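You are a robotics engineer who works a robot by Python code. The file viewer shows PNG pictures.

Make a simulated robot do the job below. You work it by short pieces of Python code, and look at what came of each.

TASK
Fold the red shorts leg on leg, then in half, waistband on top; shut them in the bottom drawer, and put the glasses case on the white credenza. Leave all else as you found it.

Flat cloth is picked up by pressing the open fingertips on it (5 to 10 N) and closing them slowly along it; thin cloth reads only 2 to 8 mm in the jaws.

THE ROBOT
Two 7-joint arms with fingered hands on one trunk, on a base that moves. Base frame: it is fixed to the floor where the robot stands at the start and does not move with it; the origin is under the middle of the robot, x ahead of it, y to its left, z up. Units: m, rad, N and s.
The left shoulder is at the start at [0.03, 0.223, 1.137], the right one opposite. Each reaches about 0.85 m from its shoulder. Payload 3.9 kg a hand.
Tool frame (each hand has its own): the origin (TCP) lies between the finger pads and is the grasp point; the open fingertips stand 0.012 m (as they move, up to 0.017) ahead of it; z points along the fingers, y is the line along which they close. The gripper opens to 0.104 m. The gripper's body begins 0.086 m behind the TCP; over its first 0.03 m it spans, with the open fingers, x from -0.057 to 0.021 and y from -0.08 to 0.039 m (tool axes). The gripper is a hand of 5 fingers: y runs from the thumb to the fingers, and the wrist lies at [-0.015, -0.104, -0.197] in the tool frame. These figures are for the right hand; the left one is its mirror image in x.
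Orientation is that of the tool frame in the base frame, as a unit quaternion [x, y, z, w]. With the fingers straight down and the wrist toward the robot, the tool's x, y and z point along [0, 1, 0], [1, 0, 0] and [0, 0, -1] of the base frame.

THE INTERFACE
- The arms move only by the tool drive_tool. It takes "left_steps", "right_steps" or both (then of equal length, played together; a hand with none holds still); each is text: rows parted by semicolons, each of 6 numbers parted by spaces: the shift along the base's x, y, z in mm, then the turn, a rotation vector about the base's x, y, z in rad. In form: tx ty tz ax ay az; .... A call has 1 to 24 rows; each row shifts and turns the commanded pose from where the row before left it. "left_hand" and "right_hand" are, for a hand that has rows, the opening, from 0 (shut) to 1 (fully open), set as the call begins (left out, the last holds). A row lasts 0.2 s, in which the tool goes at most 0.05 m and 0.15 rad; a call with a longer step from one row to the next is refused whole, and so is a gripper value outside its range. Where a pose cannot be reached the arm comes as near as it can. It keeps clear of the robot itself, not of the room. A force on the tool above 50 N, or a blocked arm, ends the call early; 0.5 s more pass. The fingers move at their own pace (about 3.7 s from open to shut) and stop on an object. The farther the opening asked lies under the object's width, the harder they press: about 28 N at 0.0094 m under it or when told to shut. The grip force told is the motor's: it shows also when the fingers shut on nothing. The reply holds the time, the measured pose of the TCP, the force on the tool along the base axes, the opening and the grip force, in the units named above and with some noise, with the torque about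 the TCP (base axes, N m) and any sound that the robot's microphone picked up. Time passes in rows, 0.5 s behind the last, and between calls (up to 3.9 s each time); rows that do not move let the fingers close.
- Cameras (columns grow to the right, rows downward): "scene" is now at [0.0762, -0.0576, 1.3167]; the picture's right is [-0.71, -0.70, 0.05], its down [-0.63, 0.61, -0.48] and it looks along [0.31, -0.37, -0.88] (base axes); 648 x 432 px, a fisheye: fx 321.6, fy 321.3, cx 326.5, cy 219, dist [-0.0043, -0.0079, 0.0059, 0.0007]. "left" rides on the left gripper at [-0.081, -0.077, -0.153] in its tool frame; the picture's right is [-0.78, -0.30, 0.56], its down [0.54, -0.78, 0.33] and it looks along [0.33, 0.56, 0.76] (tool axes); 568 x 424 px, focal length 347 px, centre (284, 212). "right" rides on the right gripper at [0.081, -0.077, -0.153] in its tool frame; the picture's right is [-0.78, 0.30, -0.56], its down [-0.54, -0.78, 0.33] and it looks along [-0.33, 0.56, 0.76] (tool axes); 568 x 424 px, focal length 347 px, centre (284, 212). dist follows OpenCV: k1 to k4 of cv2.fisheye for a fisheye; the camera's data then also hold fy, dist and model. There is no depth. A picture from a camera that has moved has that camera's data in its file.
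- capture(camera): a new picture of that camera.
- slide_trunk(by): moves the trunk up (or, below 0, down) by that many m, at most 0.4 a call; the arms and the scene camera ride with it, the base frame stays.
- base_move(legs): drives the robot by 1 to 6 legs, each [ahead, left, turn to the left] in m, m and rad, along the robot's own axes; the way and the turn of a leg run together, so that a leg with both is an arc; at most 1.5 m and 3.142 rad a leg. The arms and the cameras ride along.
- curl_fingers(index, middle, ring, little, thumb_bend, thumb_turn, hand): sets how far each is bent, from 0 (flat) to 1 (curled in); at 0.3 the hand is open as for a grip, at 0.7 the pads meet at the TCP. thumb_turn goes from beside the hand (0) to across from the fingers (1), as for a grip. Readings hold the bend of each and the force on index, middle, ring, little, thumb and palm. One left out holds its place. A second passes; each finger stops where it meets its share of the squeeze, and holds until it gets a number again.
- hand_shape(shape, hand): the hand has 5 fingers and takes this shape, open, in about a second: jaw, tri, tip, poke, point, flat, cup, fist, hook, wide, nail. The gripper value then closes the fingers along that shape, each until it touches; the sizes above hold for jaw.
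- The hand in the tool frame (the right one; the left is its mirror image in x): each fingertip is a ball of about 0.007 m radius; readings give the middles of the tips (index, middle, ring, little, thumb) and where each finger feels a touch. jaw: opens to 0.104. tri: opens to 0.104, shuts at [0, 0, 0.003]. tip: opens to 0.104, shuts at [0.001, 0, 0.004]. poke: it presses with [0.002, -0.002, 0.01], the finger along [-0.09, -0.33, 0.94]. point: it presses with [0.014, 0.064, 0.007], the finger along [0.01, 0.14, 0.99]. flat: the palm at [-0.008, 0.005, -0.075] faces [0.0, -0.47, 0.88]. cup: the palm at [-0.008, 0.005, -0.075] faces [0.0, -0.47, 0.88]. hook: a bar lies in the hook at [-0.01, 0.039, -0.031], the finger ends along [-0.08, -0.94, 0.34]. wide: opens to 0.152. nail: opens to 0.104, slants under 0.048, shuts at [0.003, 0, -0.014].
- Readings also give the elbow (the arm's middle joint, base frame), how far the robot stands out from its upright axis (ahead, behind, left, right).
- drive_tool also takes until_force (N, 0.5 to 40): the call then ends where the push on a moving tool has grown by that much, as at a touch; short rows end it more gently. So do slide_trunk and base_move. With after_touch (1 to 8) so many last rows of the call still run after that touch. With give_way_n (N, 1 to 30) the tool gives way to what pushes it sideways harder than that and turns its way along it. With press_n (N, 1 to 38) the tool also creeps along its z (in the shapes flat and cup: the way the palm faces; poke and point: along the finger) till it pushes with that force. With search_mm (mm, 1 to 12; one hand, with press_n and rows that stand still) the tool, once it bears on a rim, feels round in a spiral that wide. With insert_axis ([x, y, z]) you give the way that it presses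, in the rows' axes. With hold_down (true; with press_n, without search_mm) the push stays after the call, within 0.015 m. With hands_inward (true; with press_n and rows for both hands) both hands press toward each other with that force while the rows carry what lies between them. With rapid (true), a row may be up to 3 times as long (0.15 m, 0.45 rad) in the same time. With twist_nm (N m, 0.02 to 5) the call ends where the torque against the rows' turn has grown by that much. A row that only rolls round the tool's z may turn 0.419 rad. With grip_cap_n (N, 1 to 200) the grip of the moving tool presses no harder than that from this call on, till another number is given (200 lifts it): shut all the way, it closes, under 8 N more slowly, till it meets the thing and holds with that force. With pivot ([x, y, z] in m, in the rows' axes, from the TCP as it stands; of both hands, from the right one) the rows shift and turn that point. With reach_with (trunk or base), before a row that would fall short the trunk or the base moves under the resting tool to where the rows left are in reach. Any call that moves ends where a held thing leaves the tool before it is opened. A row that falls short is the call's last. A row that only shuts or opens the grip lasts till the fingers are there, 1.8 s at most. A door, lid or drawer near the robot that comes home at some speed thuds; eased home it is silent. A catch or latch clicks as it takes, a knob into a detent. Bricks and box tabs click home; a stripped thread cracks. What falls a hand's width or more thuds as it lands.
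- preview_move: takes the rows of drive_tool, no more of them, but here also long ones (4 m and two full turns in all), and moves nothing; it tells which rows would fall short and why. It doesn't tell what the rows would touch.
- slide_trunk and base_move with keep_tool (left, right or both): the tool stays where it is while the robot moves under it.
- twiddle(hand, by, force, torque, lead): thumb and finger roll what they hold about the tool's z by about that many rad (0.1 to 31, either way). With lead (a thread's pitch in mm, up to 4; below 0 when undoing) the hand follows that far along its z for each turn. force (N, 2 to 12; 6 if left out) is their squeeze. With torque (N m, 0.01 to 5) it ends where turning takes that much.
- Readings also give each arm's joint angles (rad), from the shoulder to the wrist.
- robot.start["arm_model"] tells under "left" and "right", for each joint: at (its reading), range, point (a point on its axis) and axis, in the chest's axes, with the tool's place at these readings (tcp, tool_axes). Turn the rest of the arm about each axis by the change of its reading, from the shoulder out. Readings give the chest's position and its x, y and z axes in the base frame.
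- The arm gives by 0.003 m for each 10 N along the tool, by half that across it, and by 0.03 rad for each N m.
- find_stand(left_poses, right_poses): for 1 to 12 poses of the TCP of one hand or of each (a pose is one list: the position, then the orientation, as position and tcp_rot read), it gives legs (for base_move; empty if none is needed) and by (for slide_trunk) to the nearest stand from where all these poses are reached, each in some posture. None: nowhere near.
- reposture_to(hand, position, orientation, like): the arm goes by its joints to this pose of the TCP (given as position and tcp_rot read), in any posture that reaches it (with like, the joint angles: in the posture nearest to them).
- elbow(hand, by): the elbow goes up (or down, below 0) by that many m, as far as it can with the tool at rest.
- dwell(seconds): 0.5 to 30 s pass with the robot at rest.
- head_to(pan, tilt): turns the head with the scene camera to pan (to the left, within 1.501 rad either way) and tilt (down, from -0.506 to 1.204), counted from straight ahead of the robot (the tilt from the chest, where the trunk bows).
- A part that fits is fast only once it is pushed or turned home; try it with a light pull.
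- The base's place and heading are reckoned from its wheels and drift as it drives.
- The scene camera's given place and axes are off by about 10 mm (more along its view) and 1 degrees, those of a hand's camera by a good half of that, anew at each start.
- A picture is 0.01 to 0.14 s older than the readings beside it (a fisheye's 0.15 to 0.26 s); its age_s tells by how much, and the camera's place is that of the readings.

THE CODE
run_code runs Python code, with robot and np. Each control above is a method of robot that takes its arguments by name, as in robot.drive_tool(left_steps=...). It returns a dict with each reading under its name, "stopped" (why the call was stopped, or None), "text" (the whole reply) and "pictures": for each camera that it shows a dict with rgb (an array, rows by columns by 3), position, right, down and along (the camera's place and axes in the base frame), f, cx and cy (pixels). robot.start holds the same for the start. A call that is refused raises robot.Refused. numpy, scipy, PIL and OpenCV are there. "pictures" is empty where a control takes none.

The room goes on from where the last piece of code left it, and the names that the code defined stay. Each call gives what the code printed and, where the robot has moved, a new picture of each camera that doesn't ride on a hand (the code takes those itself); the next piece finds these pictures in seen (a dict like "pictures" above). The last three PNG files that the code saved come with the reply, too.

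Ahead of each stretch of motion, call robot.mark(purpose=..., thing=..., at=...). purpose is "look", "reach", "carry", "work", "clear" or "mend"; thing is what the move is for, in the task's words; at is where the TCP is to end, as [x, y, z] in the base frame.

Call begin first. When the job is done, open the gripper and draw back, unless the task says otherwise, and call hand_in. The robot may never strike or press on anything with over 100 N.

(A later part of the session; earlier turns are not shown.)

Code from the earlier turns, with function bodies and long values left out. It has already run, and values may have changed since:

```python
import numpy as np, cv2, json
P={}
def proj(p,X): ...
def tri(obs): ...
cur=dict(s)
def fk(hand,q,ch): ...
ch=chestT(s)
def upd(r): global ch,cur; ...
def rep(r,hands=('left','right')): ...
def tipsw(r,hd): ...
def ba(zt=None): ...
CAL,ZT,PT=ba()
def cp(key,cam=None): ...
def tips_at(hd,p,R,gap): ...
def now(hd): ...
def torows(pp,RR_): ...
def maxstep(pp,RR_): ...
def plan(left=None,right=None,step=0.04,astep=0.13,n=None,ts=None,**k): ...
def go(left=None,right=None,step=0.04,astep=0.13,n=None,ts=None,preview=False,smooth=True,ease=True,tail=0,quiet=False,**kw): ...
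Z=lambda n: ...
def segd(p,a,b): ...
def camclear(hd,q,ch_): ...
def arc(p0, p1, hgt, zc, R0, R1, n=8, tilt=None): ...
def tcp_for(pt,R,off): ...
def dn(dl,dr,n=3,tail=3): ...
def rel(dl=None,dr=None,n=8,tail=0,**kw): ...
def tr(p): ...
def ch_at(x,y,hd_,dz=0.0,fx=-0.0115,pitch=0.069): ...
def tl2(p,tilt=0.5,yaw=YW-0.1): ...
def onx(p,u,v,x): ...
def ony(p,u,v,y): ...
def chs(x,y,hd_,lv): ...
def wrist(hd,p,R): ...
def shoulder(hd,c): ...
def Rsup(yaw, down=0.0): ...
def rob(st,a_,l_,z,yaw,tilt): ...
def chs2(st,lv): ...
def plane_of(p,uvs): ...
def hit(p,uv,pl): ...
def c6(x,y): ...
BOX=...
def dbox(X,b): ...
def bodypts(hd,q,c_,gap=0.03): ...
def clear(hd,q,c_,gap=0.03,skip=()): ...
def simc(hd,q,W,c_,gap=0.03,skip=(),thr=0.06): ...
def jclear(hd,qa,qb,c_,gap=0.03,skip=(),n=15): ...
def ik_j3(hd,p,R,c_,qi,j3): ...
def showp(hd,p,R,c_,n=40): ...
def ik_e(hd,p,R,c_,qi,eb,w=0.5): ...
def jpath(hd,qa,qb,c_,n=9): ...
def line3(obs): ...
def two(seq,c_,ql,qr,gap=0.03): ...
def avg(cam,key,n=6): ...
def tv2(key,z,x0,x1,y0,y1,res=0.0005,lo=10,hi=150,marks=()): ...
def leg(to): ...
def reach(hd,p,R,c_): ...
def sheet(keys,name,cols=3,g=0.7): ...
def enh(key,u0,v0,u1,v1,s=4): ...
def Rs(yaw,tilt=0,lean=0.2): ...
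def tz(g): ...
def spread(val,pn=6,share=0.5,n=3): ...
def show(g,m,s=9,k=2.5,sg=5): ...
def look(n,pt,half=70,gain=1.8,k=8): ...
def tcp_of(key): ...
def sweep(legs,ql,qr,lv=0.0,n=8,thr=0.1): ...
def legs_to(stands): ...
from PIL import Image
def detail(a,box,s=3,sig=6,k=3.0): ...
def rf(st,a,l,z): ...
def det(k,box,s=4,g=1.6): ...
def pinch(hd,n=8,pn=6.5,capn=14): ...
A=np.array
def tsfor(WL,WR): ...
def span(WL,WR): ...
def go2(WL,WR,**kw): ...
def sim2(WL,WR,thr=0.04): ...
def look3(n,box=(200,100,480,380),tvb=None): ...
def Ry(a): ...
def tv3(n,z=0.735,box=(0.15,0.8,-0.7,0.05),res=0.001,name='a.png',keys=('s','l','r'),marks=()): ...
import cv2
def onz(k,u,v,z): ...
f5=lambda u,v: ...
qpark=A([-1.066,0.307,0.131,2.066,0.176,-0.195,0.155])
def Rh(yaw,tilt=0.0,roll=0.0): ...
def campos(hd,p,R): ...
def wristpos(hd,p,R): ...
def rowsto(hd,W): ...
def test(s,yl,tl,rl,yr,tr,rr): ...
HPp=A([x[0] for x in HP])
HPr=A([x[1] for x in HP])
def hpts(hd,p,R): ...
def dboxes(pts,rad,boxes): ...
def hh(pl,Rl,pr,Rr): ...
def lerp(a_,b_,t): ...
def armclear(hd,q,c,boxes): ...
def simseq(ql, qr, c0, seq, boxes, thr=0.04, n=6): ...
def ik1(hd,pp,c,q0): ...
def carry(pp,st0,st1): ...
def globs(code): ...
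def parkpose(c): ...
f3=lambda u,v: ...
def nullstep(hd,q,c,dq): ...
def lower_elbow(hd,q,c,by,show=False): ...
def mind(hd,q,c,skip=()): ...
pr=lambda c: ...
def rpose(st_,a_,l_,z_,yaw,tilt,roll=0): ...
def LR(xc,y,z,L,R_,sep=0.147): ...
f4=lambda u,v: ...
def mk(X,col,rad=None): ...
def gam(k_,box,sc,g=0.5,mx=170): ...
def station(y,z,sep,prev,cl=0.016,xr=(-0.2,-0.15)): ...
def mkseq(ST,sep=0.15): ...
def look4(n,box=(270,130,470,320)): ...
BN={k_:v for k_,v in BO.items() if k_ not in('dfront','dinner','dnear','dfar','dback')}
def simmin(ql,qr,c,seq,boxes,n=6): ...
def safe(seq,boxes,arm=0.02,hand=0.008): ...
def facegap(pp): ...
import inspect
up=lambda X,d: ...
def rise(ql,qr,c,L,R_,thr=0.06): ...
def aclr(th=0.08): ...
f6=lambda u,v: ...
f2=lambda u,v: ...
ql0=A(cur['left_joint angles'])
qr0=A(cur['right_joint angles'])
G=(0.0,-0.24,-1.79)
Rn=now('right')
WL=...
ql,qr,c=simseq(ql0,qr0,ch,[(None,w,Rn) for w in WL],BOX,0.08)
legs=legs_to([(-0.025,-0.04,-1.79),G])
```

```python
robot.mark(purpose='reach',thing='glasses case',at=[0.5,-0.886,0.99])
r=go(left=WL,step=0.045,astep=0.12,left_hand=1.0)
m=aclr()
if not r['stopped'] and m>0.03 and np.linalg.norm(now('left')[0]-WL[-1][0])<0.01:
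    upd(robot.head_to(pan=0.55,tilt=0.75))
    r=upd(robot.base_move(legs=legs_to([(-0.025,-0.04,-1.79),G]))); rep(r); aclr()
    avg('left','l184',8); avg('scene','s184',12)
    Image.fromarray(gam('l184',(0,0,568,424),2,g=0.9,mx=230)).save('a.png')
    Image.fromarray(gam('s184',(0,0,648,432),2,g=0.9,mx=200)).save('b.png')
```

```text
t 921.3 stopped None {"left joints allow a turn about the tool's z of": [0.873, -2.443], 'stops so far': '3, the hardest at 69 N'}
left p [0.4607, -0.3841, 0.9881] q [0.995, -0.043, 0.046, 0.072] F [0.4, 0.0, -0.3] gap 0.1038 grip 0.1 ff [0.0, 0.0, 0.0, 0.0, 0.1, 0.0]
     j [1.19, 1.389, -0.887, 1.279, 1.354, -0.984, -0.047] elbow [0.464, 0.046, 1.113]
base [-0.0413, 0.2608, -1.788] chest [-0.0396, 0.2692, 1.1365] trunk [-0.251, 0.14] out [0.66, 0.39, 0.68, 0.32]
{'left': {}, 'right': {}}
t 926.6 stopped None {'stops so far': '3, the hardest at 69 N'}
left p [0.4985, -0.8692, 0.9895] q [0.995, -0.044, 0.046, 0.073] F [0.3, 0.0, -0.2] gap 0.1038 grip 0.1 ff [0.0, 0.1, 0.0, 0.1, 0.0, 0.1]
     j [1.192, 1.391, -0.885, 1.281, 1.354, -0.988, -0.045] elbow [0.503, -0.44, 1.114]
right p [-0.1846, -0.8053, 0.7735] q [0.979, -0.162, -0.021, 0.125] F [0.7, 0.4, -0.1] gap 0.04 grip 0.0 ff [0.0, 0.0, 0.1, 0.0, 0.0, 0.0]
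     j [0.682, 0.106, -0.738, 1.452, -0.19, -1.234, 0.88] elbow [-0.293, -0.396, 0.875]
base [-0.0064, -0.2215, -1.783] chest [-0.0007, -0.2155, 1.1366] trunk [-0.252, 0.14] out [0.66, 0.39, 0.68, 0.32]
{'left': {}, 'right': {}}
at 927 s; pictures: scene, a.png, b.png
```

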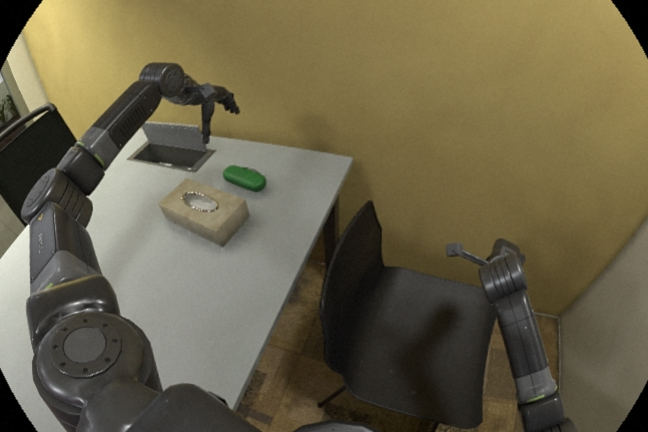

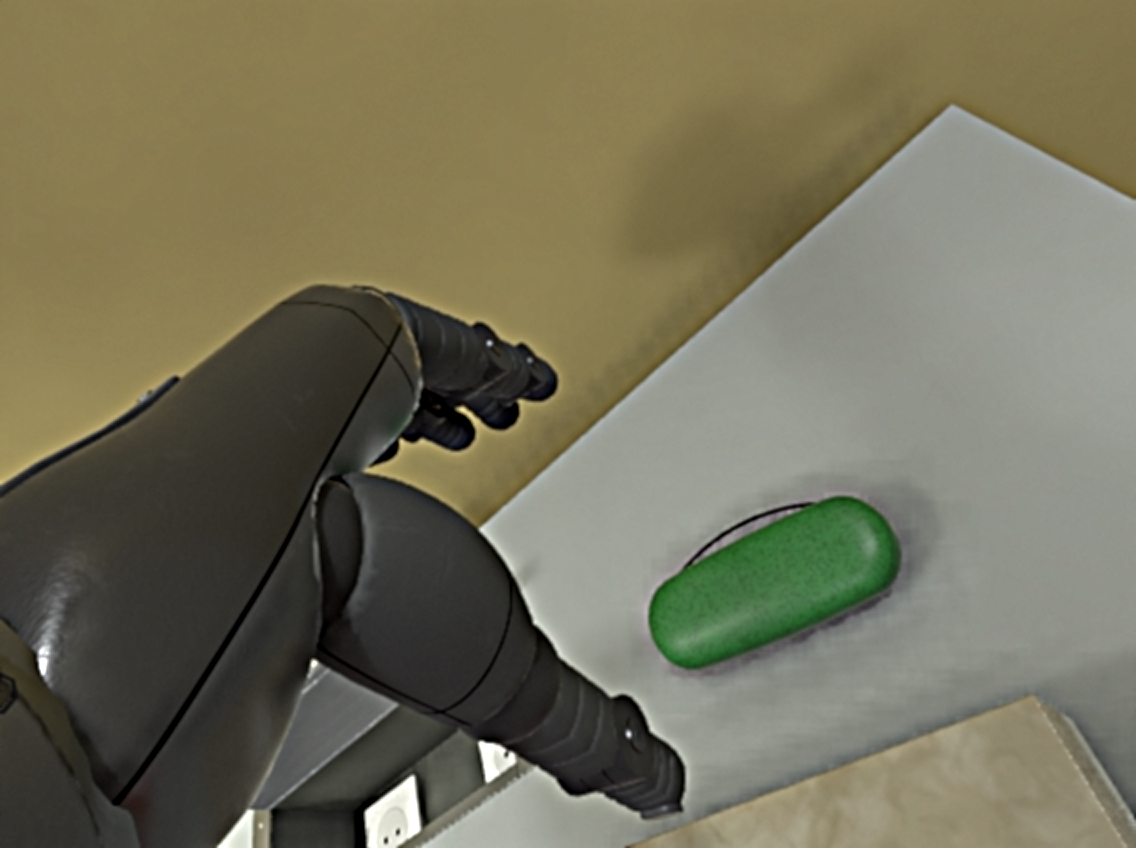

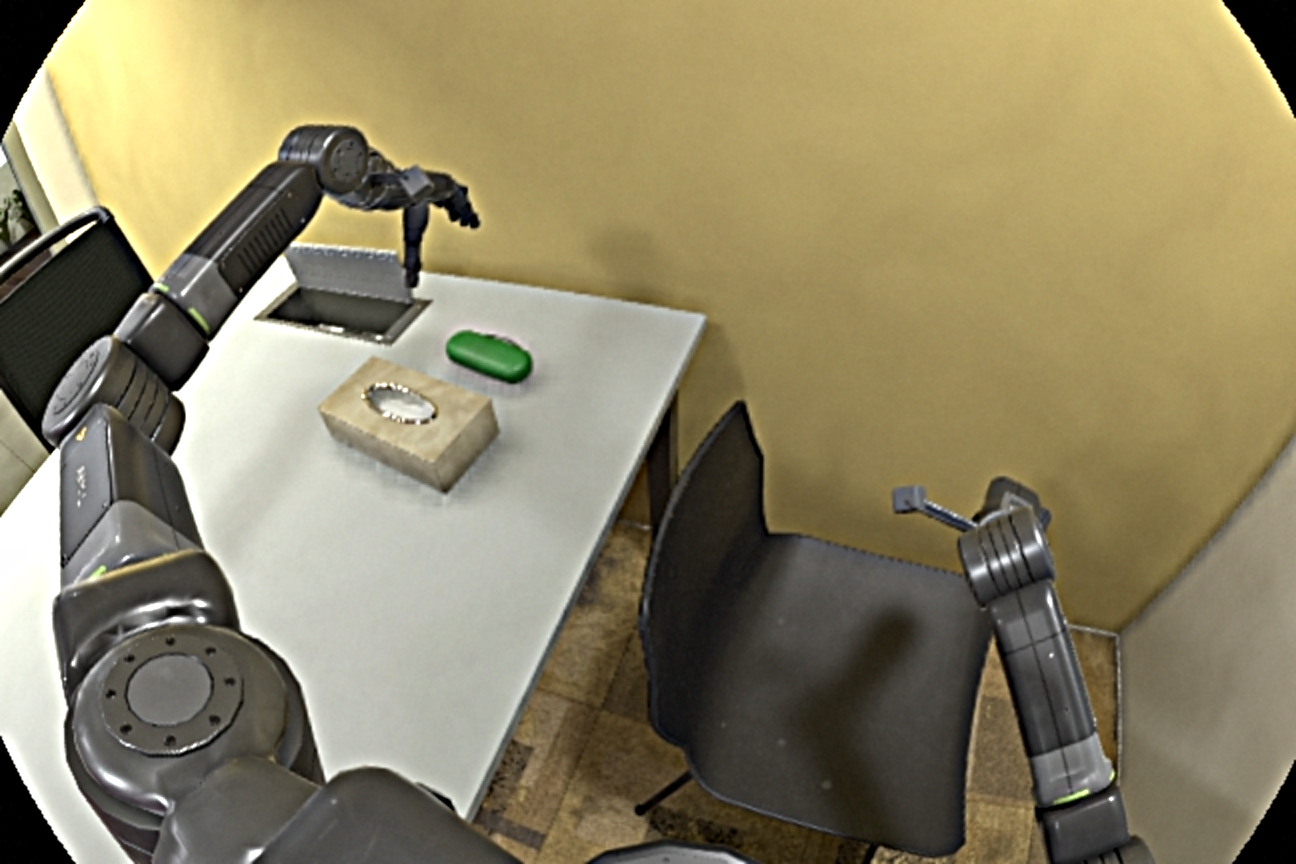

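```python
Image.fromarray(np.hstack([gam('l184',(310,225,470,350),5,g=0.9,mx=200),cv2.resize(gam('s184',(212,152,276,202),12,g=0.9,mx=200),(800,625))])).save('a.png')
from scipy.optimize import least_squares
from scipy.spatial import ConvexHull
def gcont(k,box,sc=4):
    a_=P[k]['rgb'].astype(np.float32)[box[1]:box[3],box[0]:box[2]]
    a_=cv2.resize(a_,None,fx=sc,fy=sc,interpolation=cv2.INTER_CUBIC)
    g_=(a_[...,1]-0.5*(a_[...,0]+a_[...,2]))/(a_.sum(2)/3+5)
    m_=(g_>0.22).astype(np.uint8); cs,_=cv2.findContours(m_,cv2.RETR_EXTERNAL,cv2.CHAIN_APPROX_NONE)
    c_=max(cs,key=cv2.contourArea)[:,0,:].astype(float)
    return (c_+0.5)/sc-0.5+A(box[:2])
CO={'l184':gcont('l184',(310,225,470,350)),'s184':gcont('s184',(212,152,276,202))}
def casepts(x):
    cx,cy,ang,L_,W_,H_,e1,e2=x
    u,v=np.meshgrid(np.linspace(-np.pi,np.pi,96),np.linspace(-np.pi/2,np.pi/2,25)); sp=lambda a,e:np.sign(a)*np.abs(a)**e
    X=L_/2*sp(np.cos(v),e1)*sp(np.cos(u),e2); Y=W_/2*sp(np.cos(v),e1)*sp(np.sin(u),e2); Z=H_/2*(1+sp(np.sin(v),e1))
    return np.stack([cx+X*np.cos(ang)-Y*np.sin(ang),cy+X*np.sin(ang)+Y*np.cos(ang),0.73+Z],-1).reshape(-1,3)
th_=np.linspace(0,2*np.pi,36,endpoint=False); D_=np.stack([np.cos(th_),np.sin(th_)])
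def res(x):
    o=[]
    for k,c_ in CO.items():
        pp=proj(cp(k),casepts(x[:8]))+(x[8:10] if k[0]=='s' else 0)
        o.append((pp@D_).max(0)-(c_@D_).max(0))
    o.append(x[8:10]*0.5)
    return np.concatenate(o)
f_=least_squares(res,[0.537,-0.965,-0.12,0.16,0.06,0.04,0.7,0.5,0,0],x_scale=[.01,.01,.1,.01,.01,.01,.2,.2,1,1]); print(f_.x.round(4),np.std(f_.fun))
for uv in [(1030,696),(635,845),(950,104),(690,565),(750,520),(815,505)]: print(uv,onz('l184',uv[0]/2,uv[1]/2,0.79 if uv[1]>690 else 0.73).round(3))
```

```text
[ 0.5327 -0.9469 -0.1704  0.1553  0.0607  0.0426  0.5705  0.573  -0.7116  0.1399] 0.35473348519465614
(1030, 696) [ 0.447 -0.827  0.79 ]
(635, 845) [ 0.647 -0.852  0.79 ]
(950, 104) [ 0.255 -1.165  0.73 ]
(690, 565) [ 0.577 -1.     0.73 ]
(750, 520) [ 0.525 -1.     0.73 ]
(815, 505) [ 0.485 -0.981  0.73 ]
at 927 s; pictures: a.png
```

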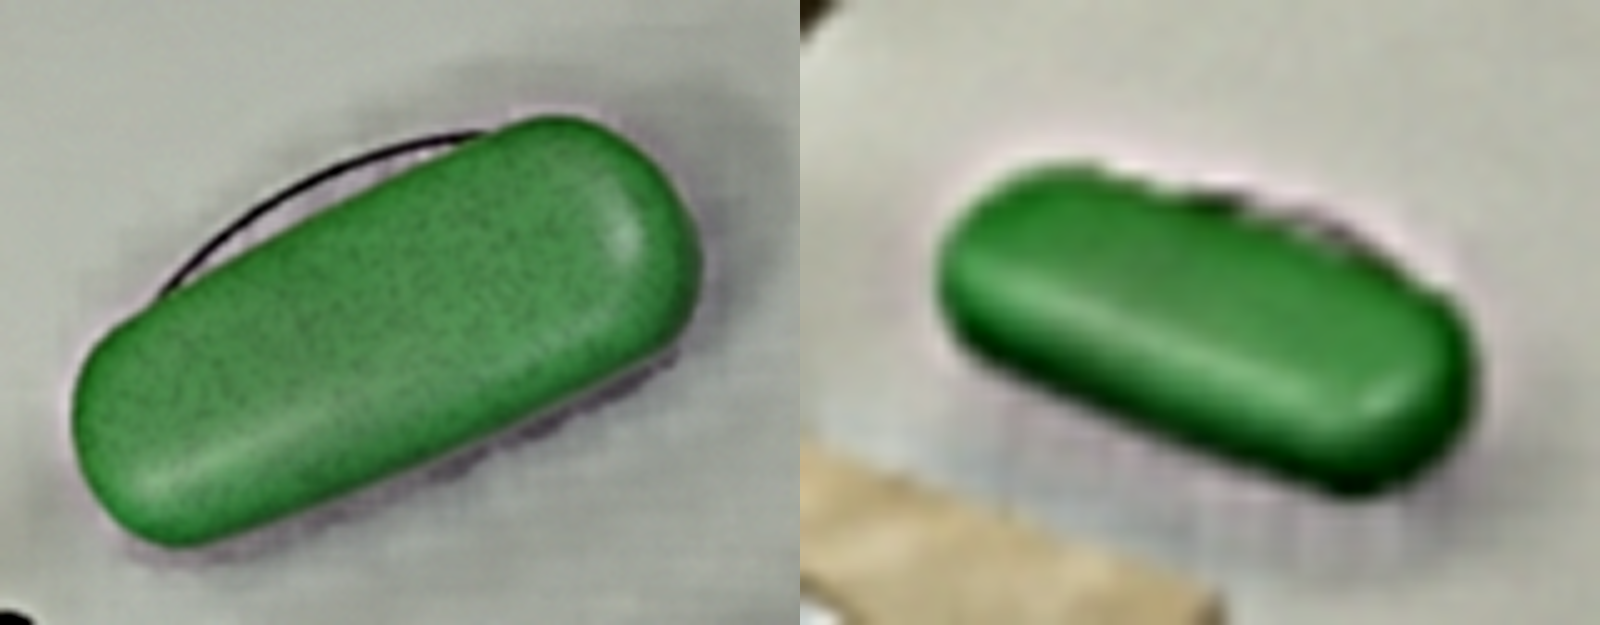

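```python
arcL=[(310+u/5-0.4,225+v/5-0.4) for u,v in [(165,292),(230,228),(300,184),(380,150),(440,136),(485,133)]]
for z in (0.73,0.74,0.75,0.76):
    X=A([onz('l184',u,v,z) for u,v in arcL]); pp=proj(cp('s184'),X)+f_.x[8:10]
    print(z,X[:,:2].round(3).tolist(),((pp-[212,152]+0.5)*12.5+[800,0]).round(0).tolist())
BOX['tissue']=((0.447,-0.845,0.73),(0.70,-0.70,0.792))
st=tuple(cur['robot x, y, heading']); ql0=A(cur['left_joint angles']); qr0=A(cur['right_joint angles'])
Ln=now('left'); Rn=now('right')
TG=(A([0.526,-0.9455,0.749]),Rh(-1.741,0.1,0.06))
for lv in(-0.1,-0.13):
    print('== level',lv)
    simseq(ql0,qr0,ch,[(chs2(st,lv),up(Ln,lv),up(Rn,lv)),(None,up(TG,0.07),up(Rn,lv)),(None,TG,up(Rn,lv))],BOX,0.06)
```

```text
0.73 [[0.581, -1.001], [0.556, -1.005], [0.533, -1.003], [0.51, -0.997], [0.495, -0.99], [0.485, -0.983]] [[1166.0, 229.0], [1254.0, 236.0], [1325.0, 255.0], [1391.0, 284.0], [1429.0, 311.0], [1450.0, 334.0]]
0.74 [[0.577, -0.995], [0.552, -0.999], [0.529, -0.997], [0.507, -0.991], [0.493, -0.984], [0.483, -0.977]] [[1160.0, 216.0], [1247.0, 222.0], [1317.0, 241.0], [1381.0, 269.0], [1418.0, 295.0], [1439.0, 318.0]]
0.75 [[0.572, -0.989], [0.548, -0.993], [0.526, -0.991], [0.505, -0.985], [0.491, -0.978], [0.481, -0.972]] [[1154.0, 202.0], [1239.0, 208.0], [1308.0, 226.0], [1372.0, 254.0], [1408.0, 280.0], [1428.0, 302.0]]
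0.76 [[0.568, -0.983], [0.545, -0.986], [0.523, -0.984], [0.502, -0.979], [0.488, -0.972], [0.48, -0.966]] [[1148.0, 188.0], [1232.0, 194.0], [1299.0, 212.0], [1362.0, 239.0], [1397.0, 264.0], [1417.0, 285.0]]
== level -0.1
   l [ 0.498 -0.869  0.89 ] [ 1.18  1.39 -0.88  1.28  1.36 -0.95 -0.05] mrg 1.05 err 0.000 elb [ 0.5  -0.44  1.02]
   r [-0.185 -0.805  0.674] [ 0.69  0.1  -0.74  1.43 -0.21 -1.21  0.89] mrg 0.50 err 0.000 elb [-0.29 -0.39  0.78]
      hh 0.477 {}
   l [ 0.526 -0.946  0.819] [ 1.41  0.94 -0.85  0.39  1.45 -0.97 -0.71] mrg 0.36 err 0.000 elb [ 0.42 -0.55  1.  ]
   r [-0.185 -0.805  0.674] [ 0.69  0.1  -0.74  1.43 -0.21 -1.21  0.89] mrg 0.50 err 0.000 elb [-0.29 -0.39  0.78]
      hh 0.480 {}
   l [ 0.526 -0.946  0.749] [ 1.36  0.82 -0.78  0.13  1.53 -0.86 -0.95] mrg 0.09 err 0.001 elb [ 0.38 -0.57  0.99]
   r [-0.185 -0.805  0.674] [ 0.69  0.1  -0.74  1.43 -0.21 -1.21  0.89] mrg 0.50 err 0.000 elb [-0.29 -0.39  0.78]
      hh 0.488 {'lh:table': 0.01, 'lh:tissue': 0.022}
== level -0.13
   l [ 0.498 -0.869  0.86 ] [ 1.23  1.47 -0.83  1.37  1.4  -0.93 -0.02] mrg 1.08 err 0.000 elb [ 0.51 -0.44  1.  ]
   r [-0.185 -0.805  0.644] [ 0.76  0.11 -0.72  1.54 -0.24 -1.26  0.87] mrg 0.51 err 0.000 elb [-0.29 -0.4   0.74]
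      hh 0.477 {}
   l [ 0.526 -0.946  0.819] [ 1.47  1.08 -0.81  0.66  1.42 -1.03 -0.55] mrg 0.63 err 0.000 elb [ 0.44 -0.54  0.97]
   r [-0.185 -0.805  0.644] [ 0.76  0.11 -0.72  1.54 -0.24 -1.26  0.87] mrg 0.51 err 0.000 elb [-0.29 -0.4   0.74]
      hh 0.482 {}
   l [ 0.526 -0.946  0.749] [ 1.33  1.04 -0.78  0.6   1.5  -0.91 -0.64] mrg 0.57 err 0.000 elb [ 0.44 -0.54  0.94]
   r [-0.185 -0.805  0.644] [ 0.76  0.11 -0.72  1.54 -0.24 -1.26  0.87] mrg 0.51 err 0.000 elb [-0.29 -0.4   0.74]
      hh 0.494 {'lh:table': 0.01, 'lh:tissue': 0.022}
at 927 s; pictures: none, as the robot has not moved
```

```python
robot.mark(purpose='reach',thing='glasses case',at=[0.526,-0.9455,0.749])
r=upd(robot.slide_trunk(by=-0.13)); rep(r); m=aclr()
if not r['stopped'] and m>0.03:
    r=go(left=[(A([0.521,-0.932,0.845]),Rh(-1.725,0.11,0.07)),up(TG,0.055)],step=0.025)
    avg('left','l185',6); avg('scene','s185',8)
    im=P['l185']['rgb'].copy(); pp=proj(cp('l185'),casepts(f_.x[:8])); hull=pp[ConvexHull(pp).vertices]
    im=cv2.resize(im,None,fx=2,fy=2); cv2.polylines(im,[np.round(hull*2+0.5).astype(np.int32)],True,(255,0,0),1)
    Image.fromarray(im).save('a.png'); Image.fromarray(gam('s185',(150,80,350,260),5,g=0.9,mx=200)).save('b.png')
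```

```text
t 928.8 stopped None {'stops so far': '3, the hardest at 69 N'}
left p [0.4985, -0.8687, 0.8612] q [0.995, -0.044, 0.046, 0.072] F [0.6, -0.2, -0.1] gap 0.1038 grip 0.0 ff [0.1, 0.1, 0.0, 0.0, 0.1, 0.0]
     j [0.744, 1.599, -0.335, 1.459, 1.48, -0.935, -0.005] elbow [0.512, -0.437, 0.999]
right p [-0.1847, -0.8044, 0.6444] q [0.979, -0.162, -0.021, 0.124] F [0.5, 0.4, -0.4] gap 0.04 grip 0.0 ff [0.0, 0.0, 0.0, 0.0, 0.1, 0.0]
     j [0.586, -0.138, -0.417, 1.7, -0.431, -1.267, 0.513] elbow [-0.215, -0.386, 0.688]
base [-0.0064, -0.2214, -1.783] chest [-0.0122, -0.2677, 0.9975] trunk [-0.122, 0.27] out [0.66, 0.44, 0.68, 0.28]
{'left': {}, 'right': {}}
t 930.6 stopped None {"left joints allow a turn about the tool's z of": [0.349, -1.92], 'stops so far': '3, the hardest at 69 N'}
left p [0.5262, -0.947, 0.802] q [0.995, -0.083, 0.025, 0.054] F [0.4, 0.1, -0.3] gap 0.1038 grip 0.1 ff [0.1, 0.1, 0.1, 0.1, 0.1, 0.1]
     j [1.23, 1.122, -0.393, 0.867, 1.236, -1.148, -0.487] elbow [0.452, -0.545, 0.919]
base [-0.0064, -0.2214, -1.783] chest [-0.0124, -0.2689, 0.9975] trunk [-0.122, 0.27] out [0.67, 0.44, 0.73, 0.28]
at 931 s; pictures: scene, a.png, b.png
```

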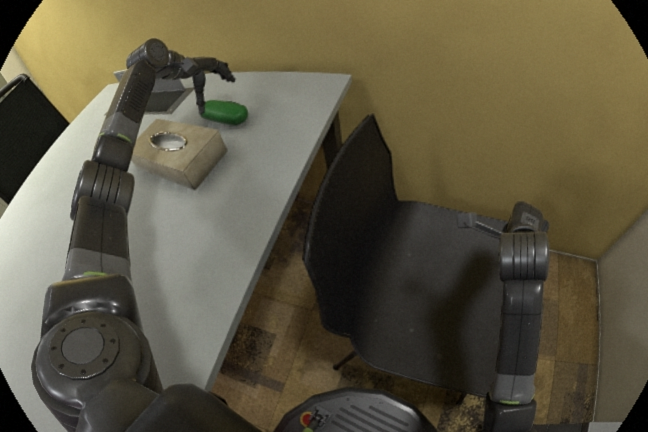

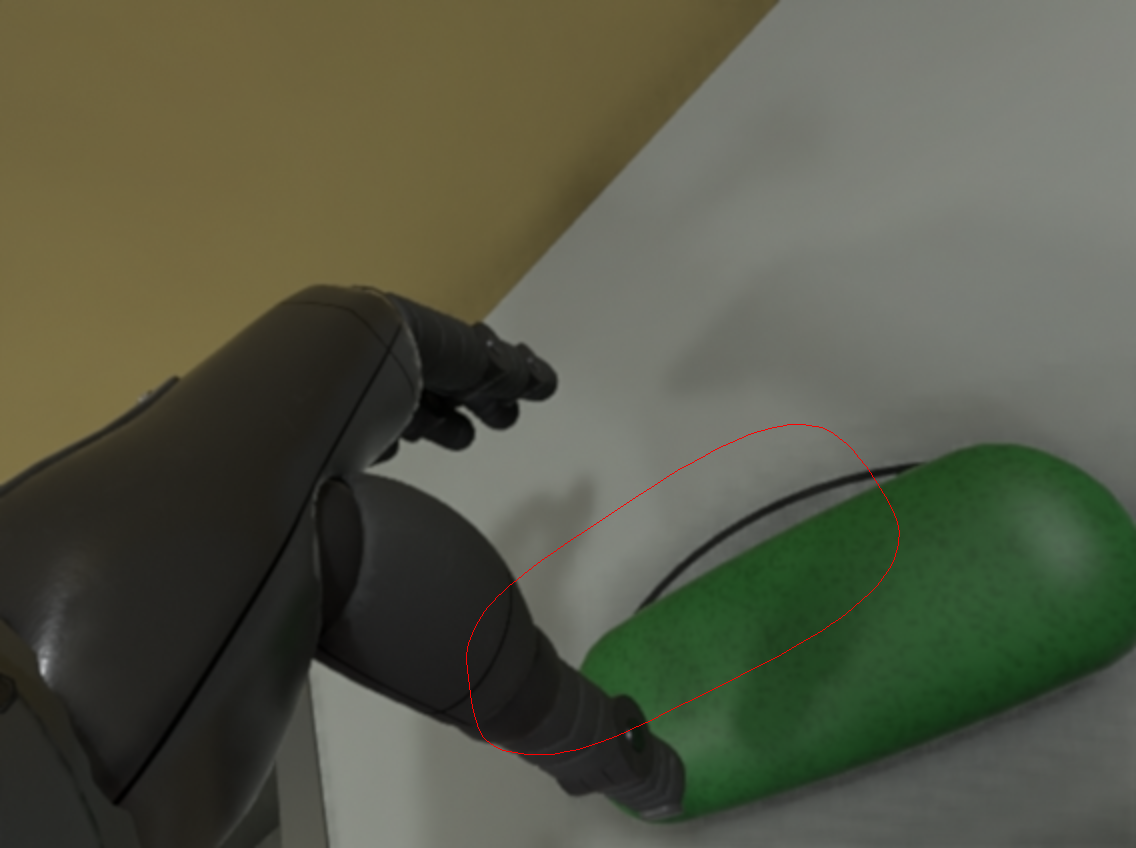

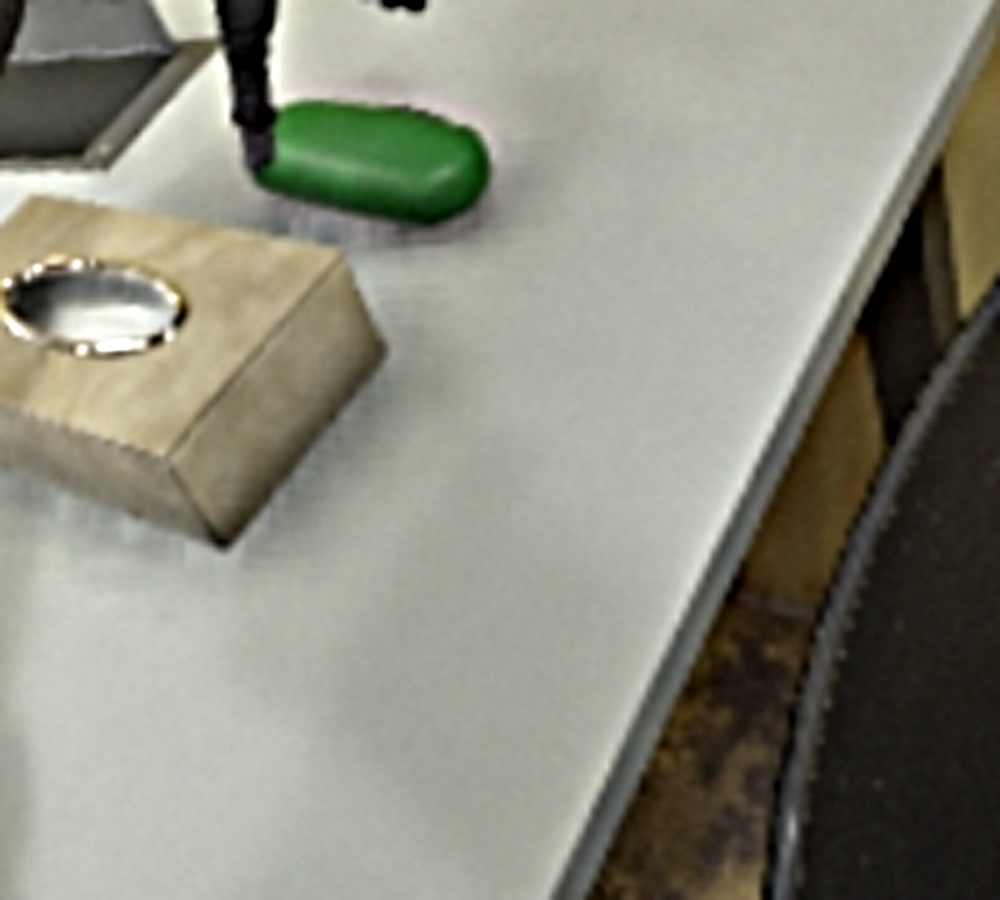

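```python
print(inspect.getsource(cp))
def ov(k,box,sc,pts):
    im=cv2.resize(np.ascontiguousarray(P[k]['rgb'][box[1]:box[3],box[0]:box[2]]),None,fx=sc,fy=sc,interpolation=cv2.INTER_CUBIC)
    im=np.clip(im*1.4,0,255).astype(np.uint8)
    pp=proj(cp(k),pts); hull=pp[ConvexHull(pp).vertices]
    cv2.polylines(im,[np.round((hull-box[:2]+0.5)*sc).astype(np.int32)],True,(255,0,0),1)
    return im
for k in('l184','l185','s184','s185'): print(k,{a:np.round(P[k][a],3).tolist() for a in('position','along')},np.round(cp(k)['position'],3),cp(k)['f'],P[k].get('age_s'))
print(f_.x)
cpt=casepts(f_.x[:8])
im=ov('s185',(170,50,290,150),6,cpt)
for t_ in tipsw('left'):
    u=(proj(cp('s185'),t_)[0]-[170,50]+0.5)*6; cv2.circle(im,(int(u[0]),int(u[1])),6,(255,255,0),1)
Image.fromarray(np.hstack([im,ov('l184',(310,225,470,345),5,cpt)])).save('a.png')
```

```text
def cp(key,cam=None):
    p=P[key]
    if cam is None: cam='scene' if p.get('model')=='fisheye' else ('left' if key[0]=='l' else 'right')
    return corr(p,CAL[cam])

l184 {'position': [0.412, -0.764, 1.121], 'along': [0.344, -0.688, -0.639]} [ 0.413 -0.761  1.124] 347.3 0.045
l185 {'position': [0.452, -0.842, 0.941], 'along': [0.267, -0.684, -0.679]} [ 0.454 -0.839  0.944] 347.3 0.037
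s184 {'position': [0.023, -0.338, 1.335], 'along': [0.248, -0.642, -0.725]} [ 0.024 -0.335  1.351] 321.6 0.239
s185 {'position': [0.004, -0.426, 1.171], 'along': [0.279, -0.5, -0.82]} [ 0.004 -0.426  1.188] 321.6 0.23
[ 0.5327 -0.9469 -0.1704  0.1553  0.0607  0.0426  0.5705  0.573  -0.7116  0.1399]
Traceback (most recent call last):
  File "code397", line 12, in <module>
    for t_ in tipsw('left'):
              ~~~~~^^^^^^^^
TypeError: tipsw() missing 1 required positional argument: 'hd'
at 931 s; pictures: none, as the robot has not moved
```

```python
im=ov('s185',(170,50,290,150),6,cpt)
p_,R_=now('left'); TP=p_+A(cur['left_fingertips'])@R_.T; print(TP.round(3), proj(cp('l185'),TP).round(0)*2)
for t_ in TP:
    u=(proj(cp('s185'),t_)[0]-[170,50]+0.5)*6; cv2.circle(im,(int(u[0]),int(u[1])),6,(255,255,0),1)
Image.fromarray(np.hstack([im,ov('l184',(310,225,470,345),5,cpt)])).save('a.png')
avg('left','l186',6)
Image.fromarray(ov('l186',(0,0,568,424),2,cpt)).save('b.png')
```

```text
[[ 0.509 -1.004  0.804]
 [ 0.527 -1.007  0.804]
 [ 0.543 -1.01   0.81 ]
 [ 0.559 -1.008  0.829]
 [ 0.536 -0.888  0.795]] [[538. 378.]
 [498. 408.]
 [454. 430.]
 [378. 444.]
 [650. 780.]]
at 931 s; pictures: a.png, b.png
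```

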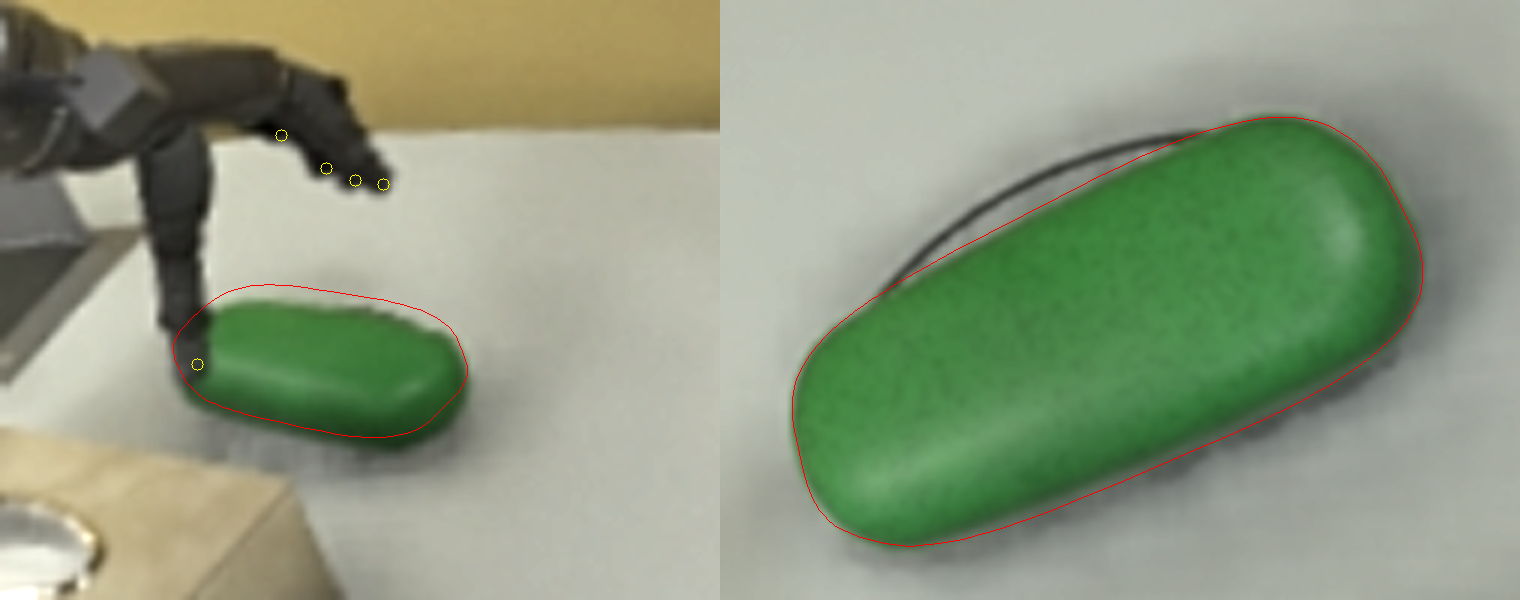

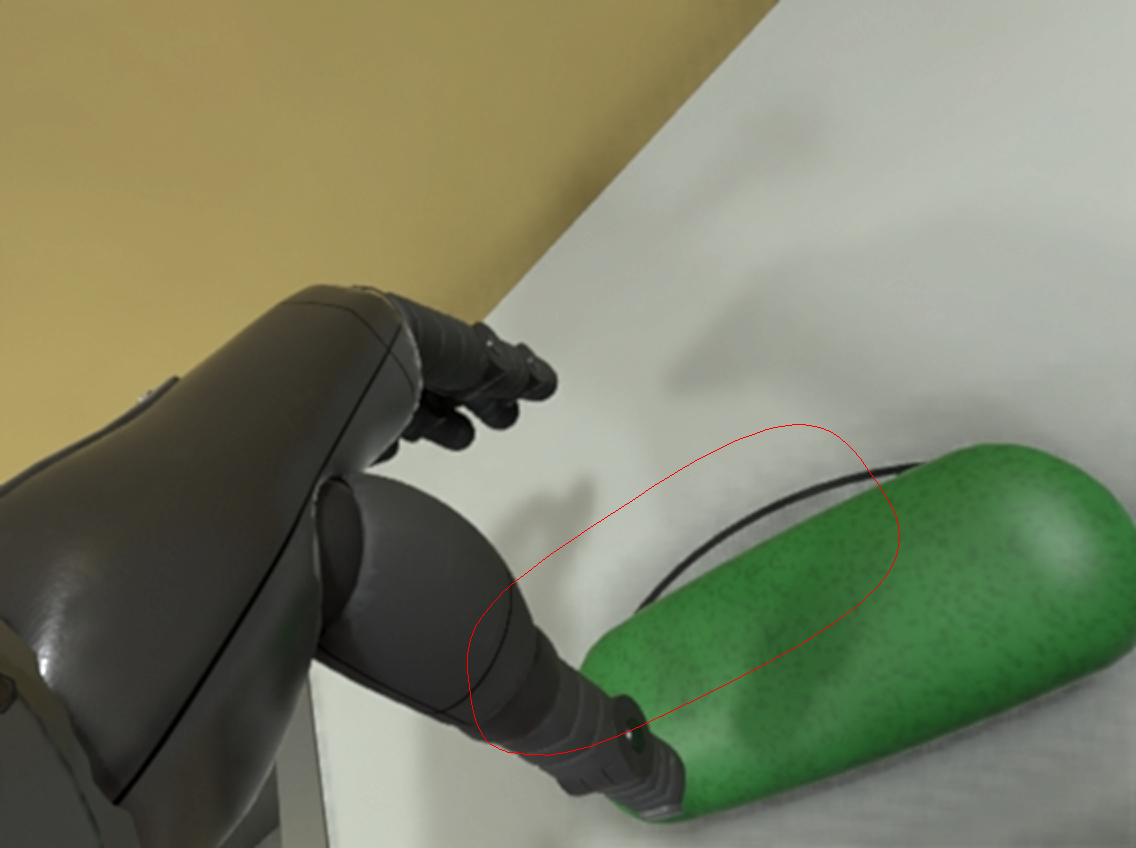

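```python
for uv in [(778,2),(487,316),(310,690),(328,846)]: print('l185',uv,onz('l185',uv[0]/2,uv[1]/2,0.73).round(3))
for uv in [(950,104),(482,526),(1135,198),(255,815),(270,845)]: print('l184',uv,onz('l184',uv[0]/2,uv[1]/2,0.73).round(3))
print(tri([(cp('l184'),775/2,582/2),(cp('l185'),865/2,630/2)]))
print(tri([(cp('l184'),815/2,505/2),(cp('l185'),925/2,465/2)]))
print(tri([(cp('l184'),688/2,567/2),(cp('l185'),638/2,610/2)]))
print(proj(cp('l185'),[[0.533,-0.947,0.751],[0.457,-0.934,0.751],[0.609,-0.96,0.751]])*2)
print(proj(cp('l184'),[[0.533,-0.947,0.751],[0.457,-0.934,0.751],[0.609,-0.96,0.751]])*2)
print(cpt.min(0),cpt.max(0))
```

```text
l185 (778, 2) [ 0.336 -1.161  0.73 ]
l185 (487, 316) [ 0.548 -1.161  0.73 ]
l185 (310, 690) [ 0.735 -1.046  0.73 ]
l185 (328, 846) [ 0.735 -0.968  0.73 ]
l184 (950, 104) [ 0.255 -1.165  0.73 ]
l184 (482, 526) [ 0.747 -1.162  0.73 ]
l184 (1135, 198) [ 0.252 -1.016  0.73 ]
l184 (255, 815) [ 1.13  -1.069  0.73 ]
l184 (270, 845) [ 1.1   -1.029  0.73 ]
(array([ 0.4426, -0.8128,  1.0209]), [0.0016, 0.0016])
(array([ 0.4493, -0.8504,  0.943 ]), [0.011, 0.011])
(array([ 0.4321, -0.8012,  1.0343]), [0.0191, 0.0191])
[[653.2305 600.7384]
 [867.7    476.0249]
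 [487.6284 697.0357]]
[[762.4893 585.9648]
 [885.8303 527.6406]
 [658.6543 635.0651]]
[ 0.4549 -0.9833  0.73  ] [ 0.6104 -0.9105  0.7726]
at 931 s; pictures: none, as the robot has not moved
```

```python
for k,uv in [('s184',(489.5/2,357/2)),('s185',(170+322/6,50+373/6)),('l184',(775/2,582/2)),('l185',(835/2,640/2))]:
    print(k,[onz(k,*uv,z).round(3).tolist() for z in(0.751,0.77,0.79)])
print(tri([(cp('s185'),170+322/6-.4,50+373/6-.4),(cp('l185'),835/2,640/2)]))
print('box',onz('s184',432/2,300/2,.73).round(3),onz('s184',390/2,342/2,.73).round(3),onz('s185',150+218/5,80+43/5,.73).round(3),onz('s185',150+108/5,80+168/5,.73).round(3))
print('tissue',onz('s185',150+340/5,80+250/5,.79).round(3),onz('s185',150+388/5,80+350/5,.73).round(3),onz('s184',490/2,397/2,.79).round(3),onz('s184',498/2,428/2,.73).round(3))
r=robot.capture(camera='left'); p=r['pictures']['left']; print({k:v for k,v in p.items() if k!='rgb'}); print(r['text'][:1500])
```

```text
s184 [[0.528, -0.943, 0.751], [0.512, -0.923, 0.77], [0.495, -0.903, 0.79]]
s185 [[0.519, -0.935, 0.751], [0.496, -0.913, 0.77], [0.473, -0.89, 0.79]]
l184 [[0.525, -0.945, 0.751], [0.519, -0.935, 0.77], [0.513, -0.925, 0.79]]
l185 [[0.492, -0.904, 0.751], [0.488, -0.897, 0.77], [0.484, -0.891, 0.79]]
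(array([ 0.4837, -0.8952,  0.7839]), [0.0032, 0.0032])
box [ 0.743 -1.08   0.73 ] [ 0.747 -0.952  0.73 ] [ 0.743 -1.074  0.73 ] [ 0.739 -0.948  0.73 ]
tissue [ 0.45  -0.829  0.79 ] [ 0.447 -0.826  0.73 ] [ 0.451 -0.829  0.79 ] [ 0.453 -0.83   0.73 ]
{'position': array([ 0.4525, -0.842 ,  0.9409]), 'right': array([-0.6912,  0.3554, -0.6293]), 'down': array([ 0.6716,  0.6376, -0.3774]), 'along': array([ 0.2671, -0.6835, -0.6794]), 'f': 347.3, 'cx': 284.0, 'cy': 212.0, 'age_s': 0.037}
taken
at 931 s; pictures: none, as the robot has not moved
```

```python
avg('scene','s186',12); avg('left','l187',6)
ims=[tv2(k,0.751,0.38,0.70,-1.08,-0.78,res=0.0008,lo=0,hi=200,marks=[(0.533,-0.947)]) for k in('s184','l184','s186','l187')]
Image.fromarray(np.hstack(ims)).save('a.png')
Image.fromarray(P['l187']['rgb']).save('b.png')
r=robot.capture(camera='left'); Image.fromarray(r['pictures']['left']['rgb']).save('c.png')
```

```text
at 931 s; pictures: a.png, b.png, c.png
```

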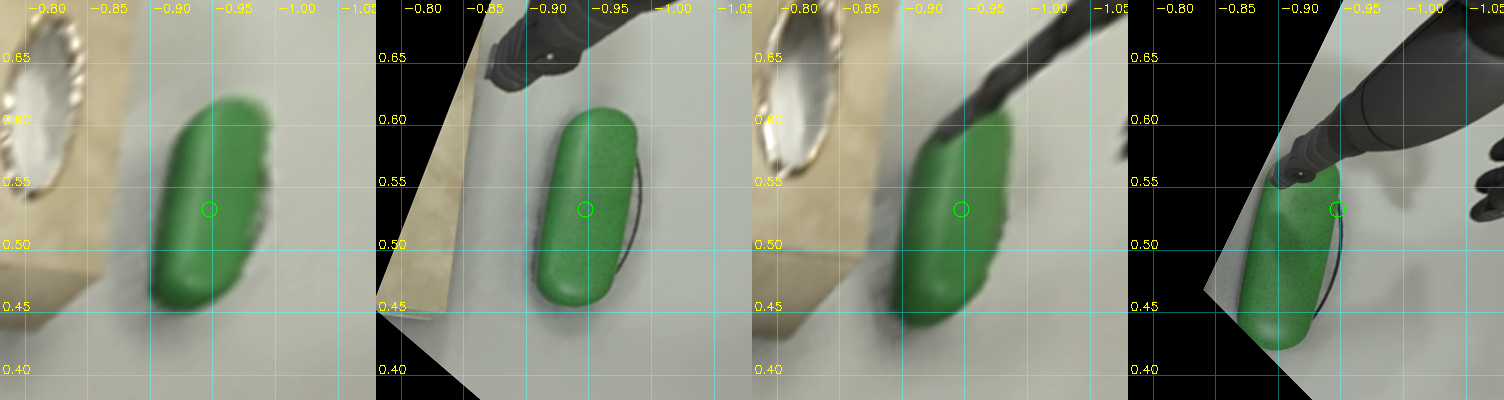

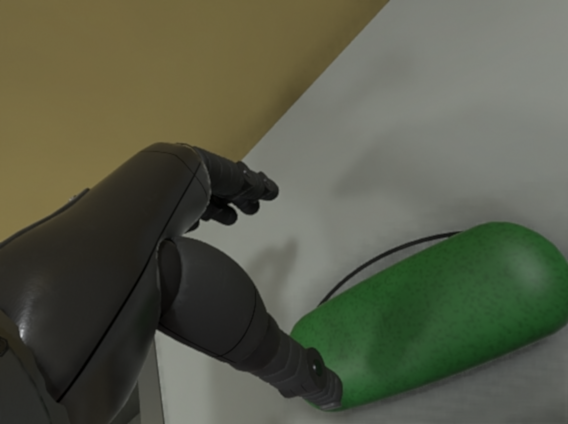

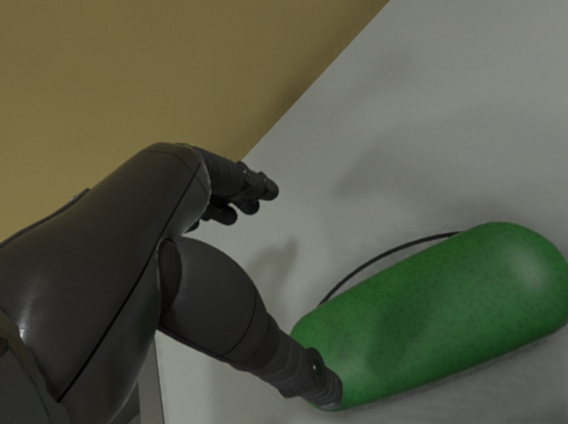

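```python
x2=f_.x[:8].copy(); x2[:2]=[0.497,-0.908]
def ov2(k,box,sc,sets):
    im=cv2.resize(np.ascontiguousarray(P[k]['rgb'][box[1]:box[3],box[0]:box[2]]),None,fx=sc,fy=sc,interpolation=cv2.INTER_CUBIC)
    im=np.clip(im*1.4,0,255).astype(np.uint8)
    for pts,col in zip(sets,[(255,0,0),(0,0,255),(255,255,0)]):
        pp=proj(cp(k),pts); hull=pp[ConvexHull(pp).vertices]
        cv2.polylines(im,[np.round((hull-box[:2]+0.5)*sc).astype(np.int32)],True,col,1)
    return im
S_=[cpt,casepts(x2)]
Image.fromarray(np.hstack([ov2('s184',(200,140,290,220),8,S_),ov2('s186',(180,75,270,155),8,S_)])).save('a.png')
Image.fromarray(ov2('l187',(0,0,568,424),2,S_)).save('b.png')
print(CAL)
```

```text
{'scene': array([-0.0023, -0.009 , -0.0134, -0.0051, -0.0083, -0.0091]), 'left': array([-0.0015,  0.0017, -0.0037,  0.0018,  0.001 , -0.0011]), 'right': array([ 0.0084, -0.0005,  0.0052, -0.0011, -0.0145, -0.0012])}
at 931 s; pictures: a.png, b.png
```

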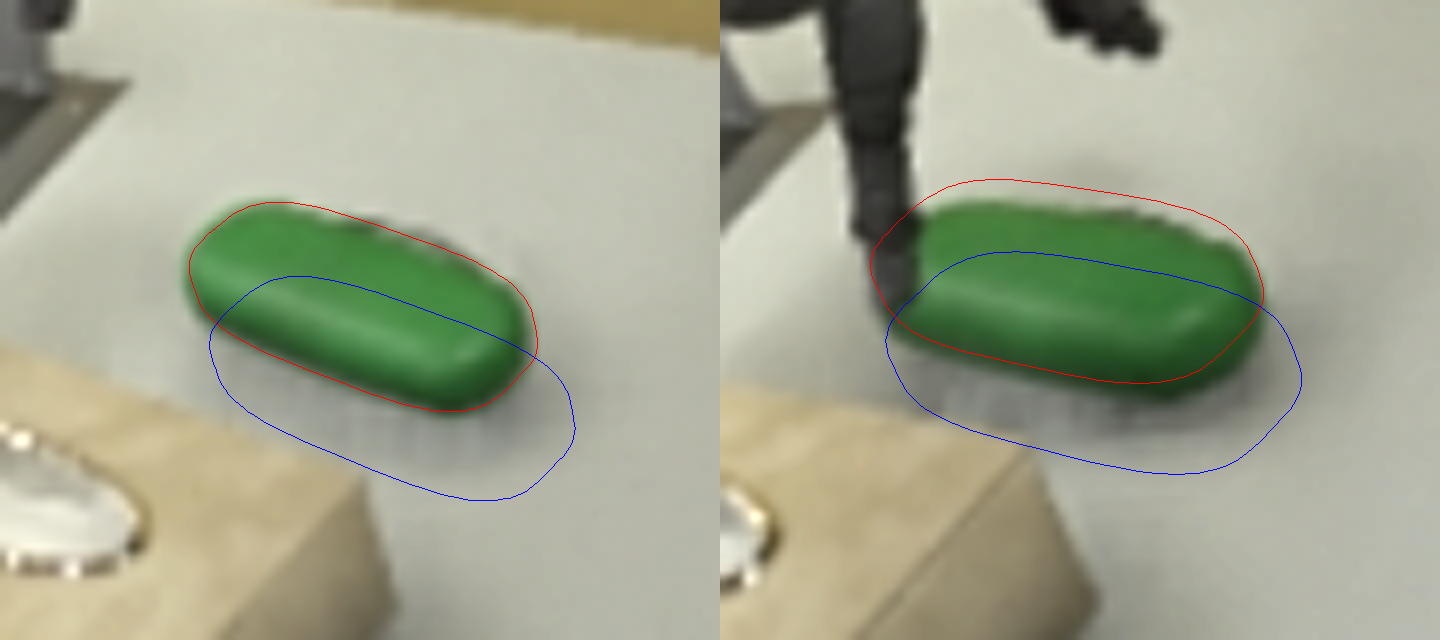

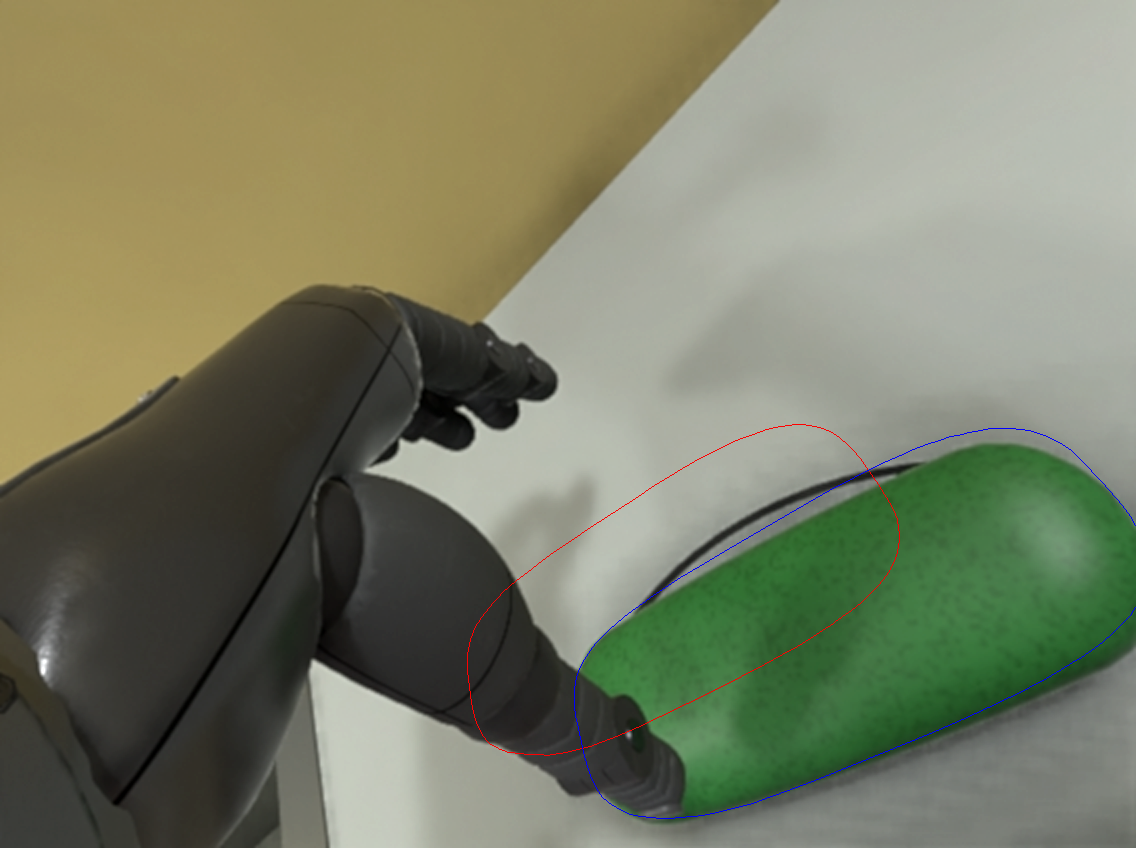

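```python
ims=[tv2(k,0.73,0.35,0.95,-1.25,-0.80,res=0.0012,lo=0,hi=200,marks=[(0.533,-0.947)]) for k in('s184','l184','s186','l187')]
Image.fromarray(np.hstack(ims)).save('a.png')
im=ov2('s186',(110,20,270,150),7,[cpt])
p_,R_=now('left')
for t_ in list(TP)+[cp('l187')['position'],p_+R_@A([0.015,-0.104,-0.197])]:
    u=(proj(cp('s186'),t_)[0]-[110,20]+0.5)*7; cv2.circle(im,(int(u[0]),int(u[1])),7,(255,255,0),1)
Image.fromarray(im).save('b.png')
Image.fromarray(gam('l187',(100,300,400,424),4,g=0.7,mx=160)).save('c.png')
```

```text
at 931 s; pictures: a.png, b.png, c.png
```

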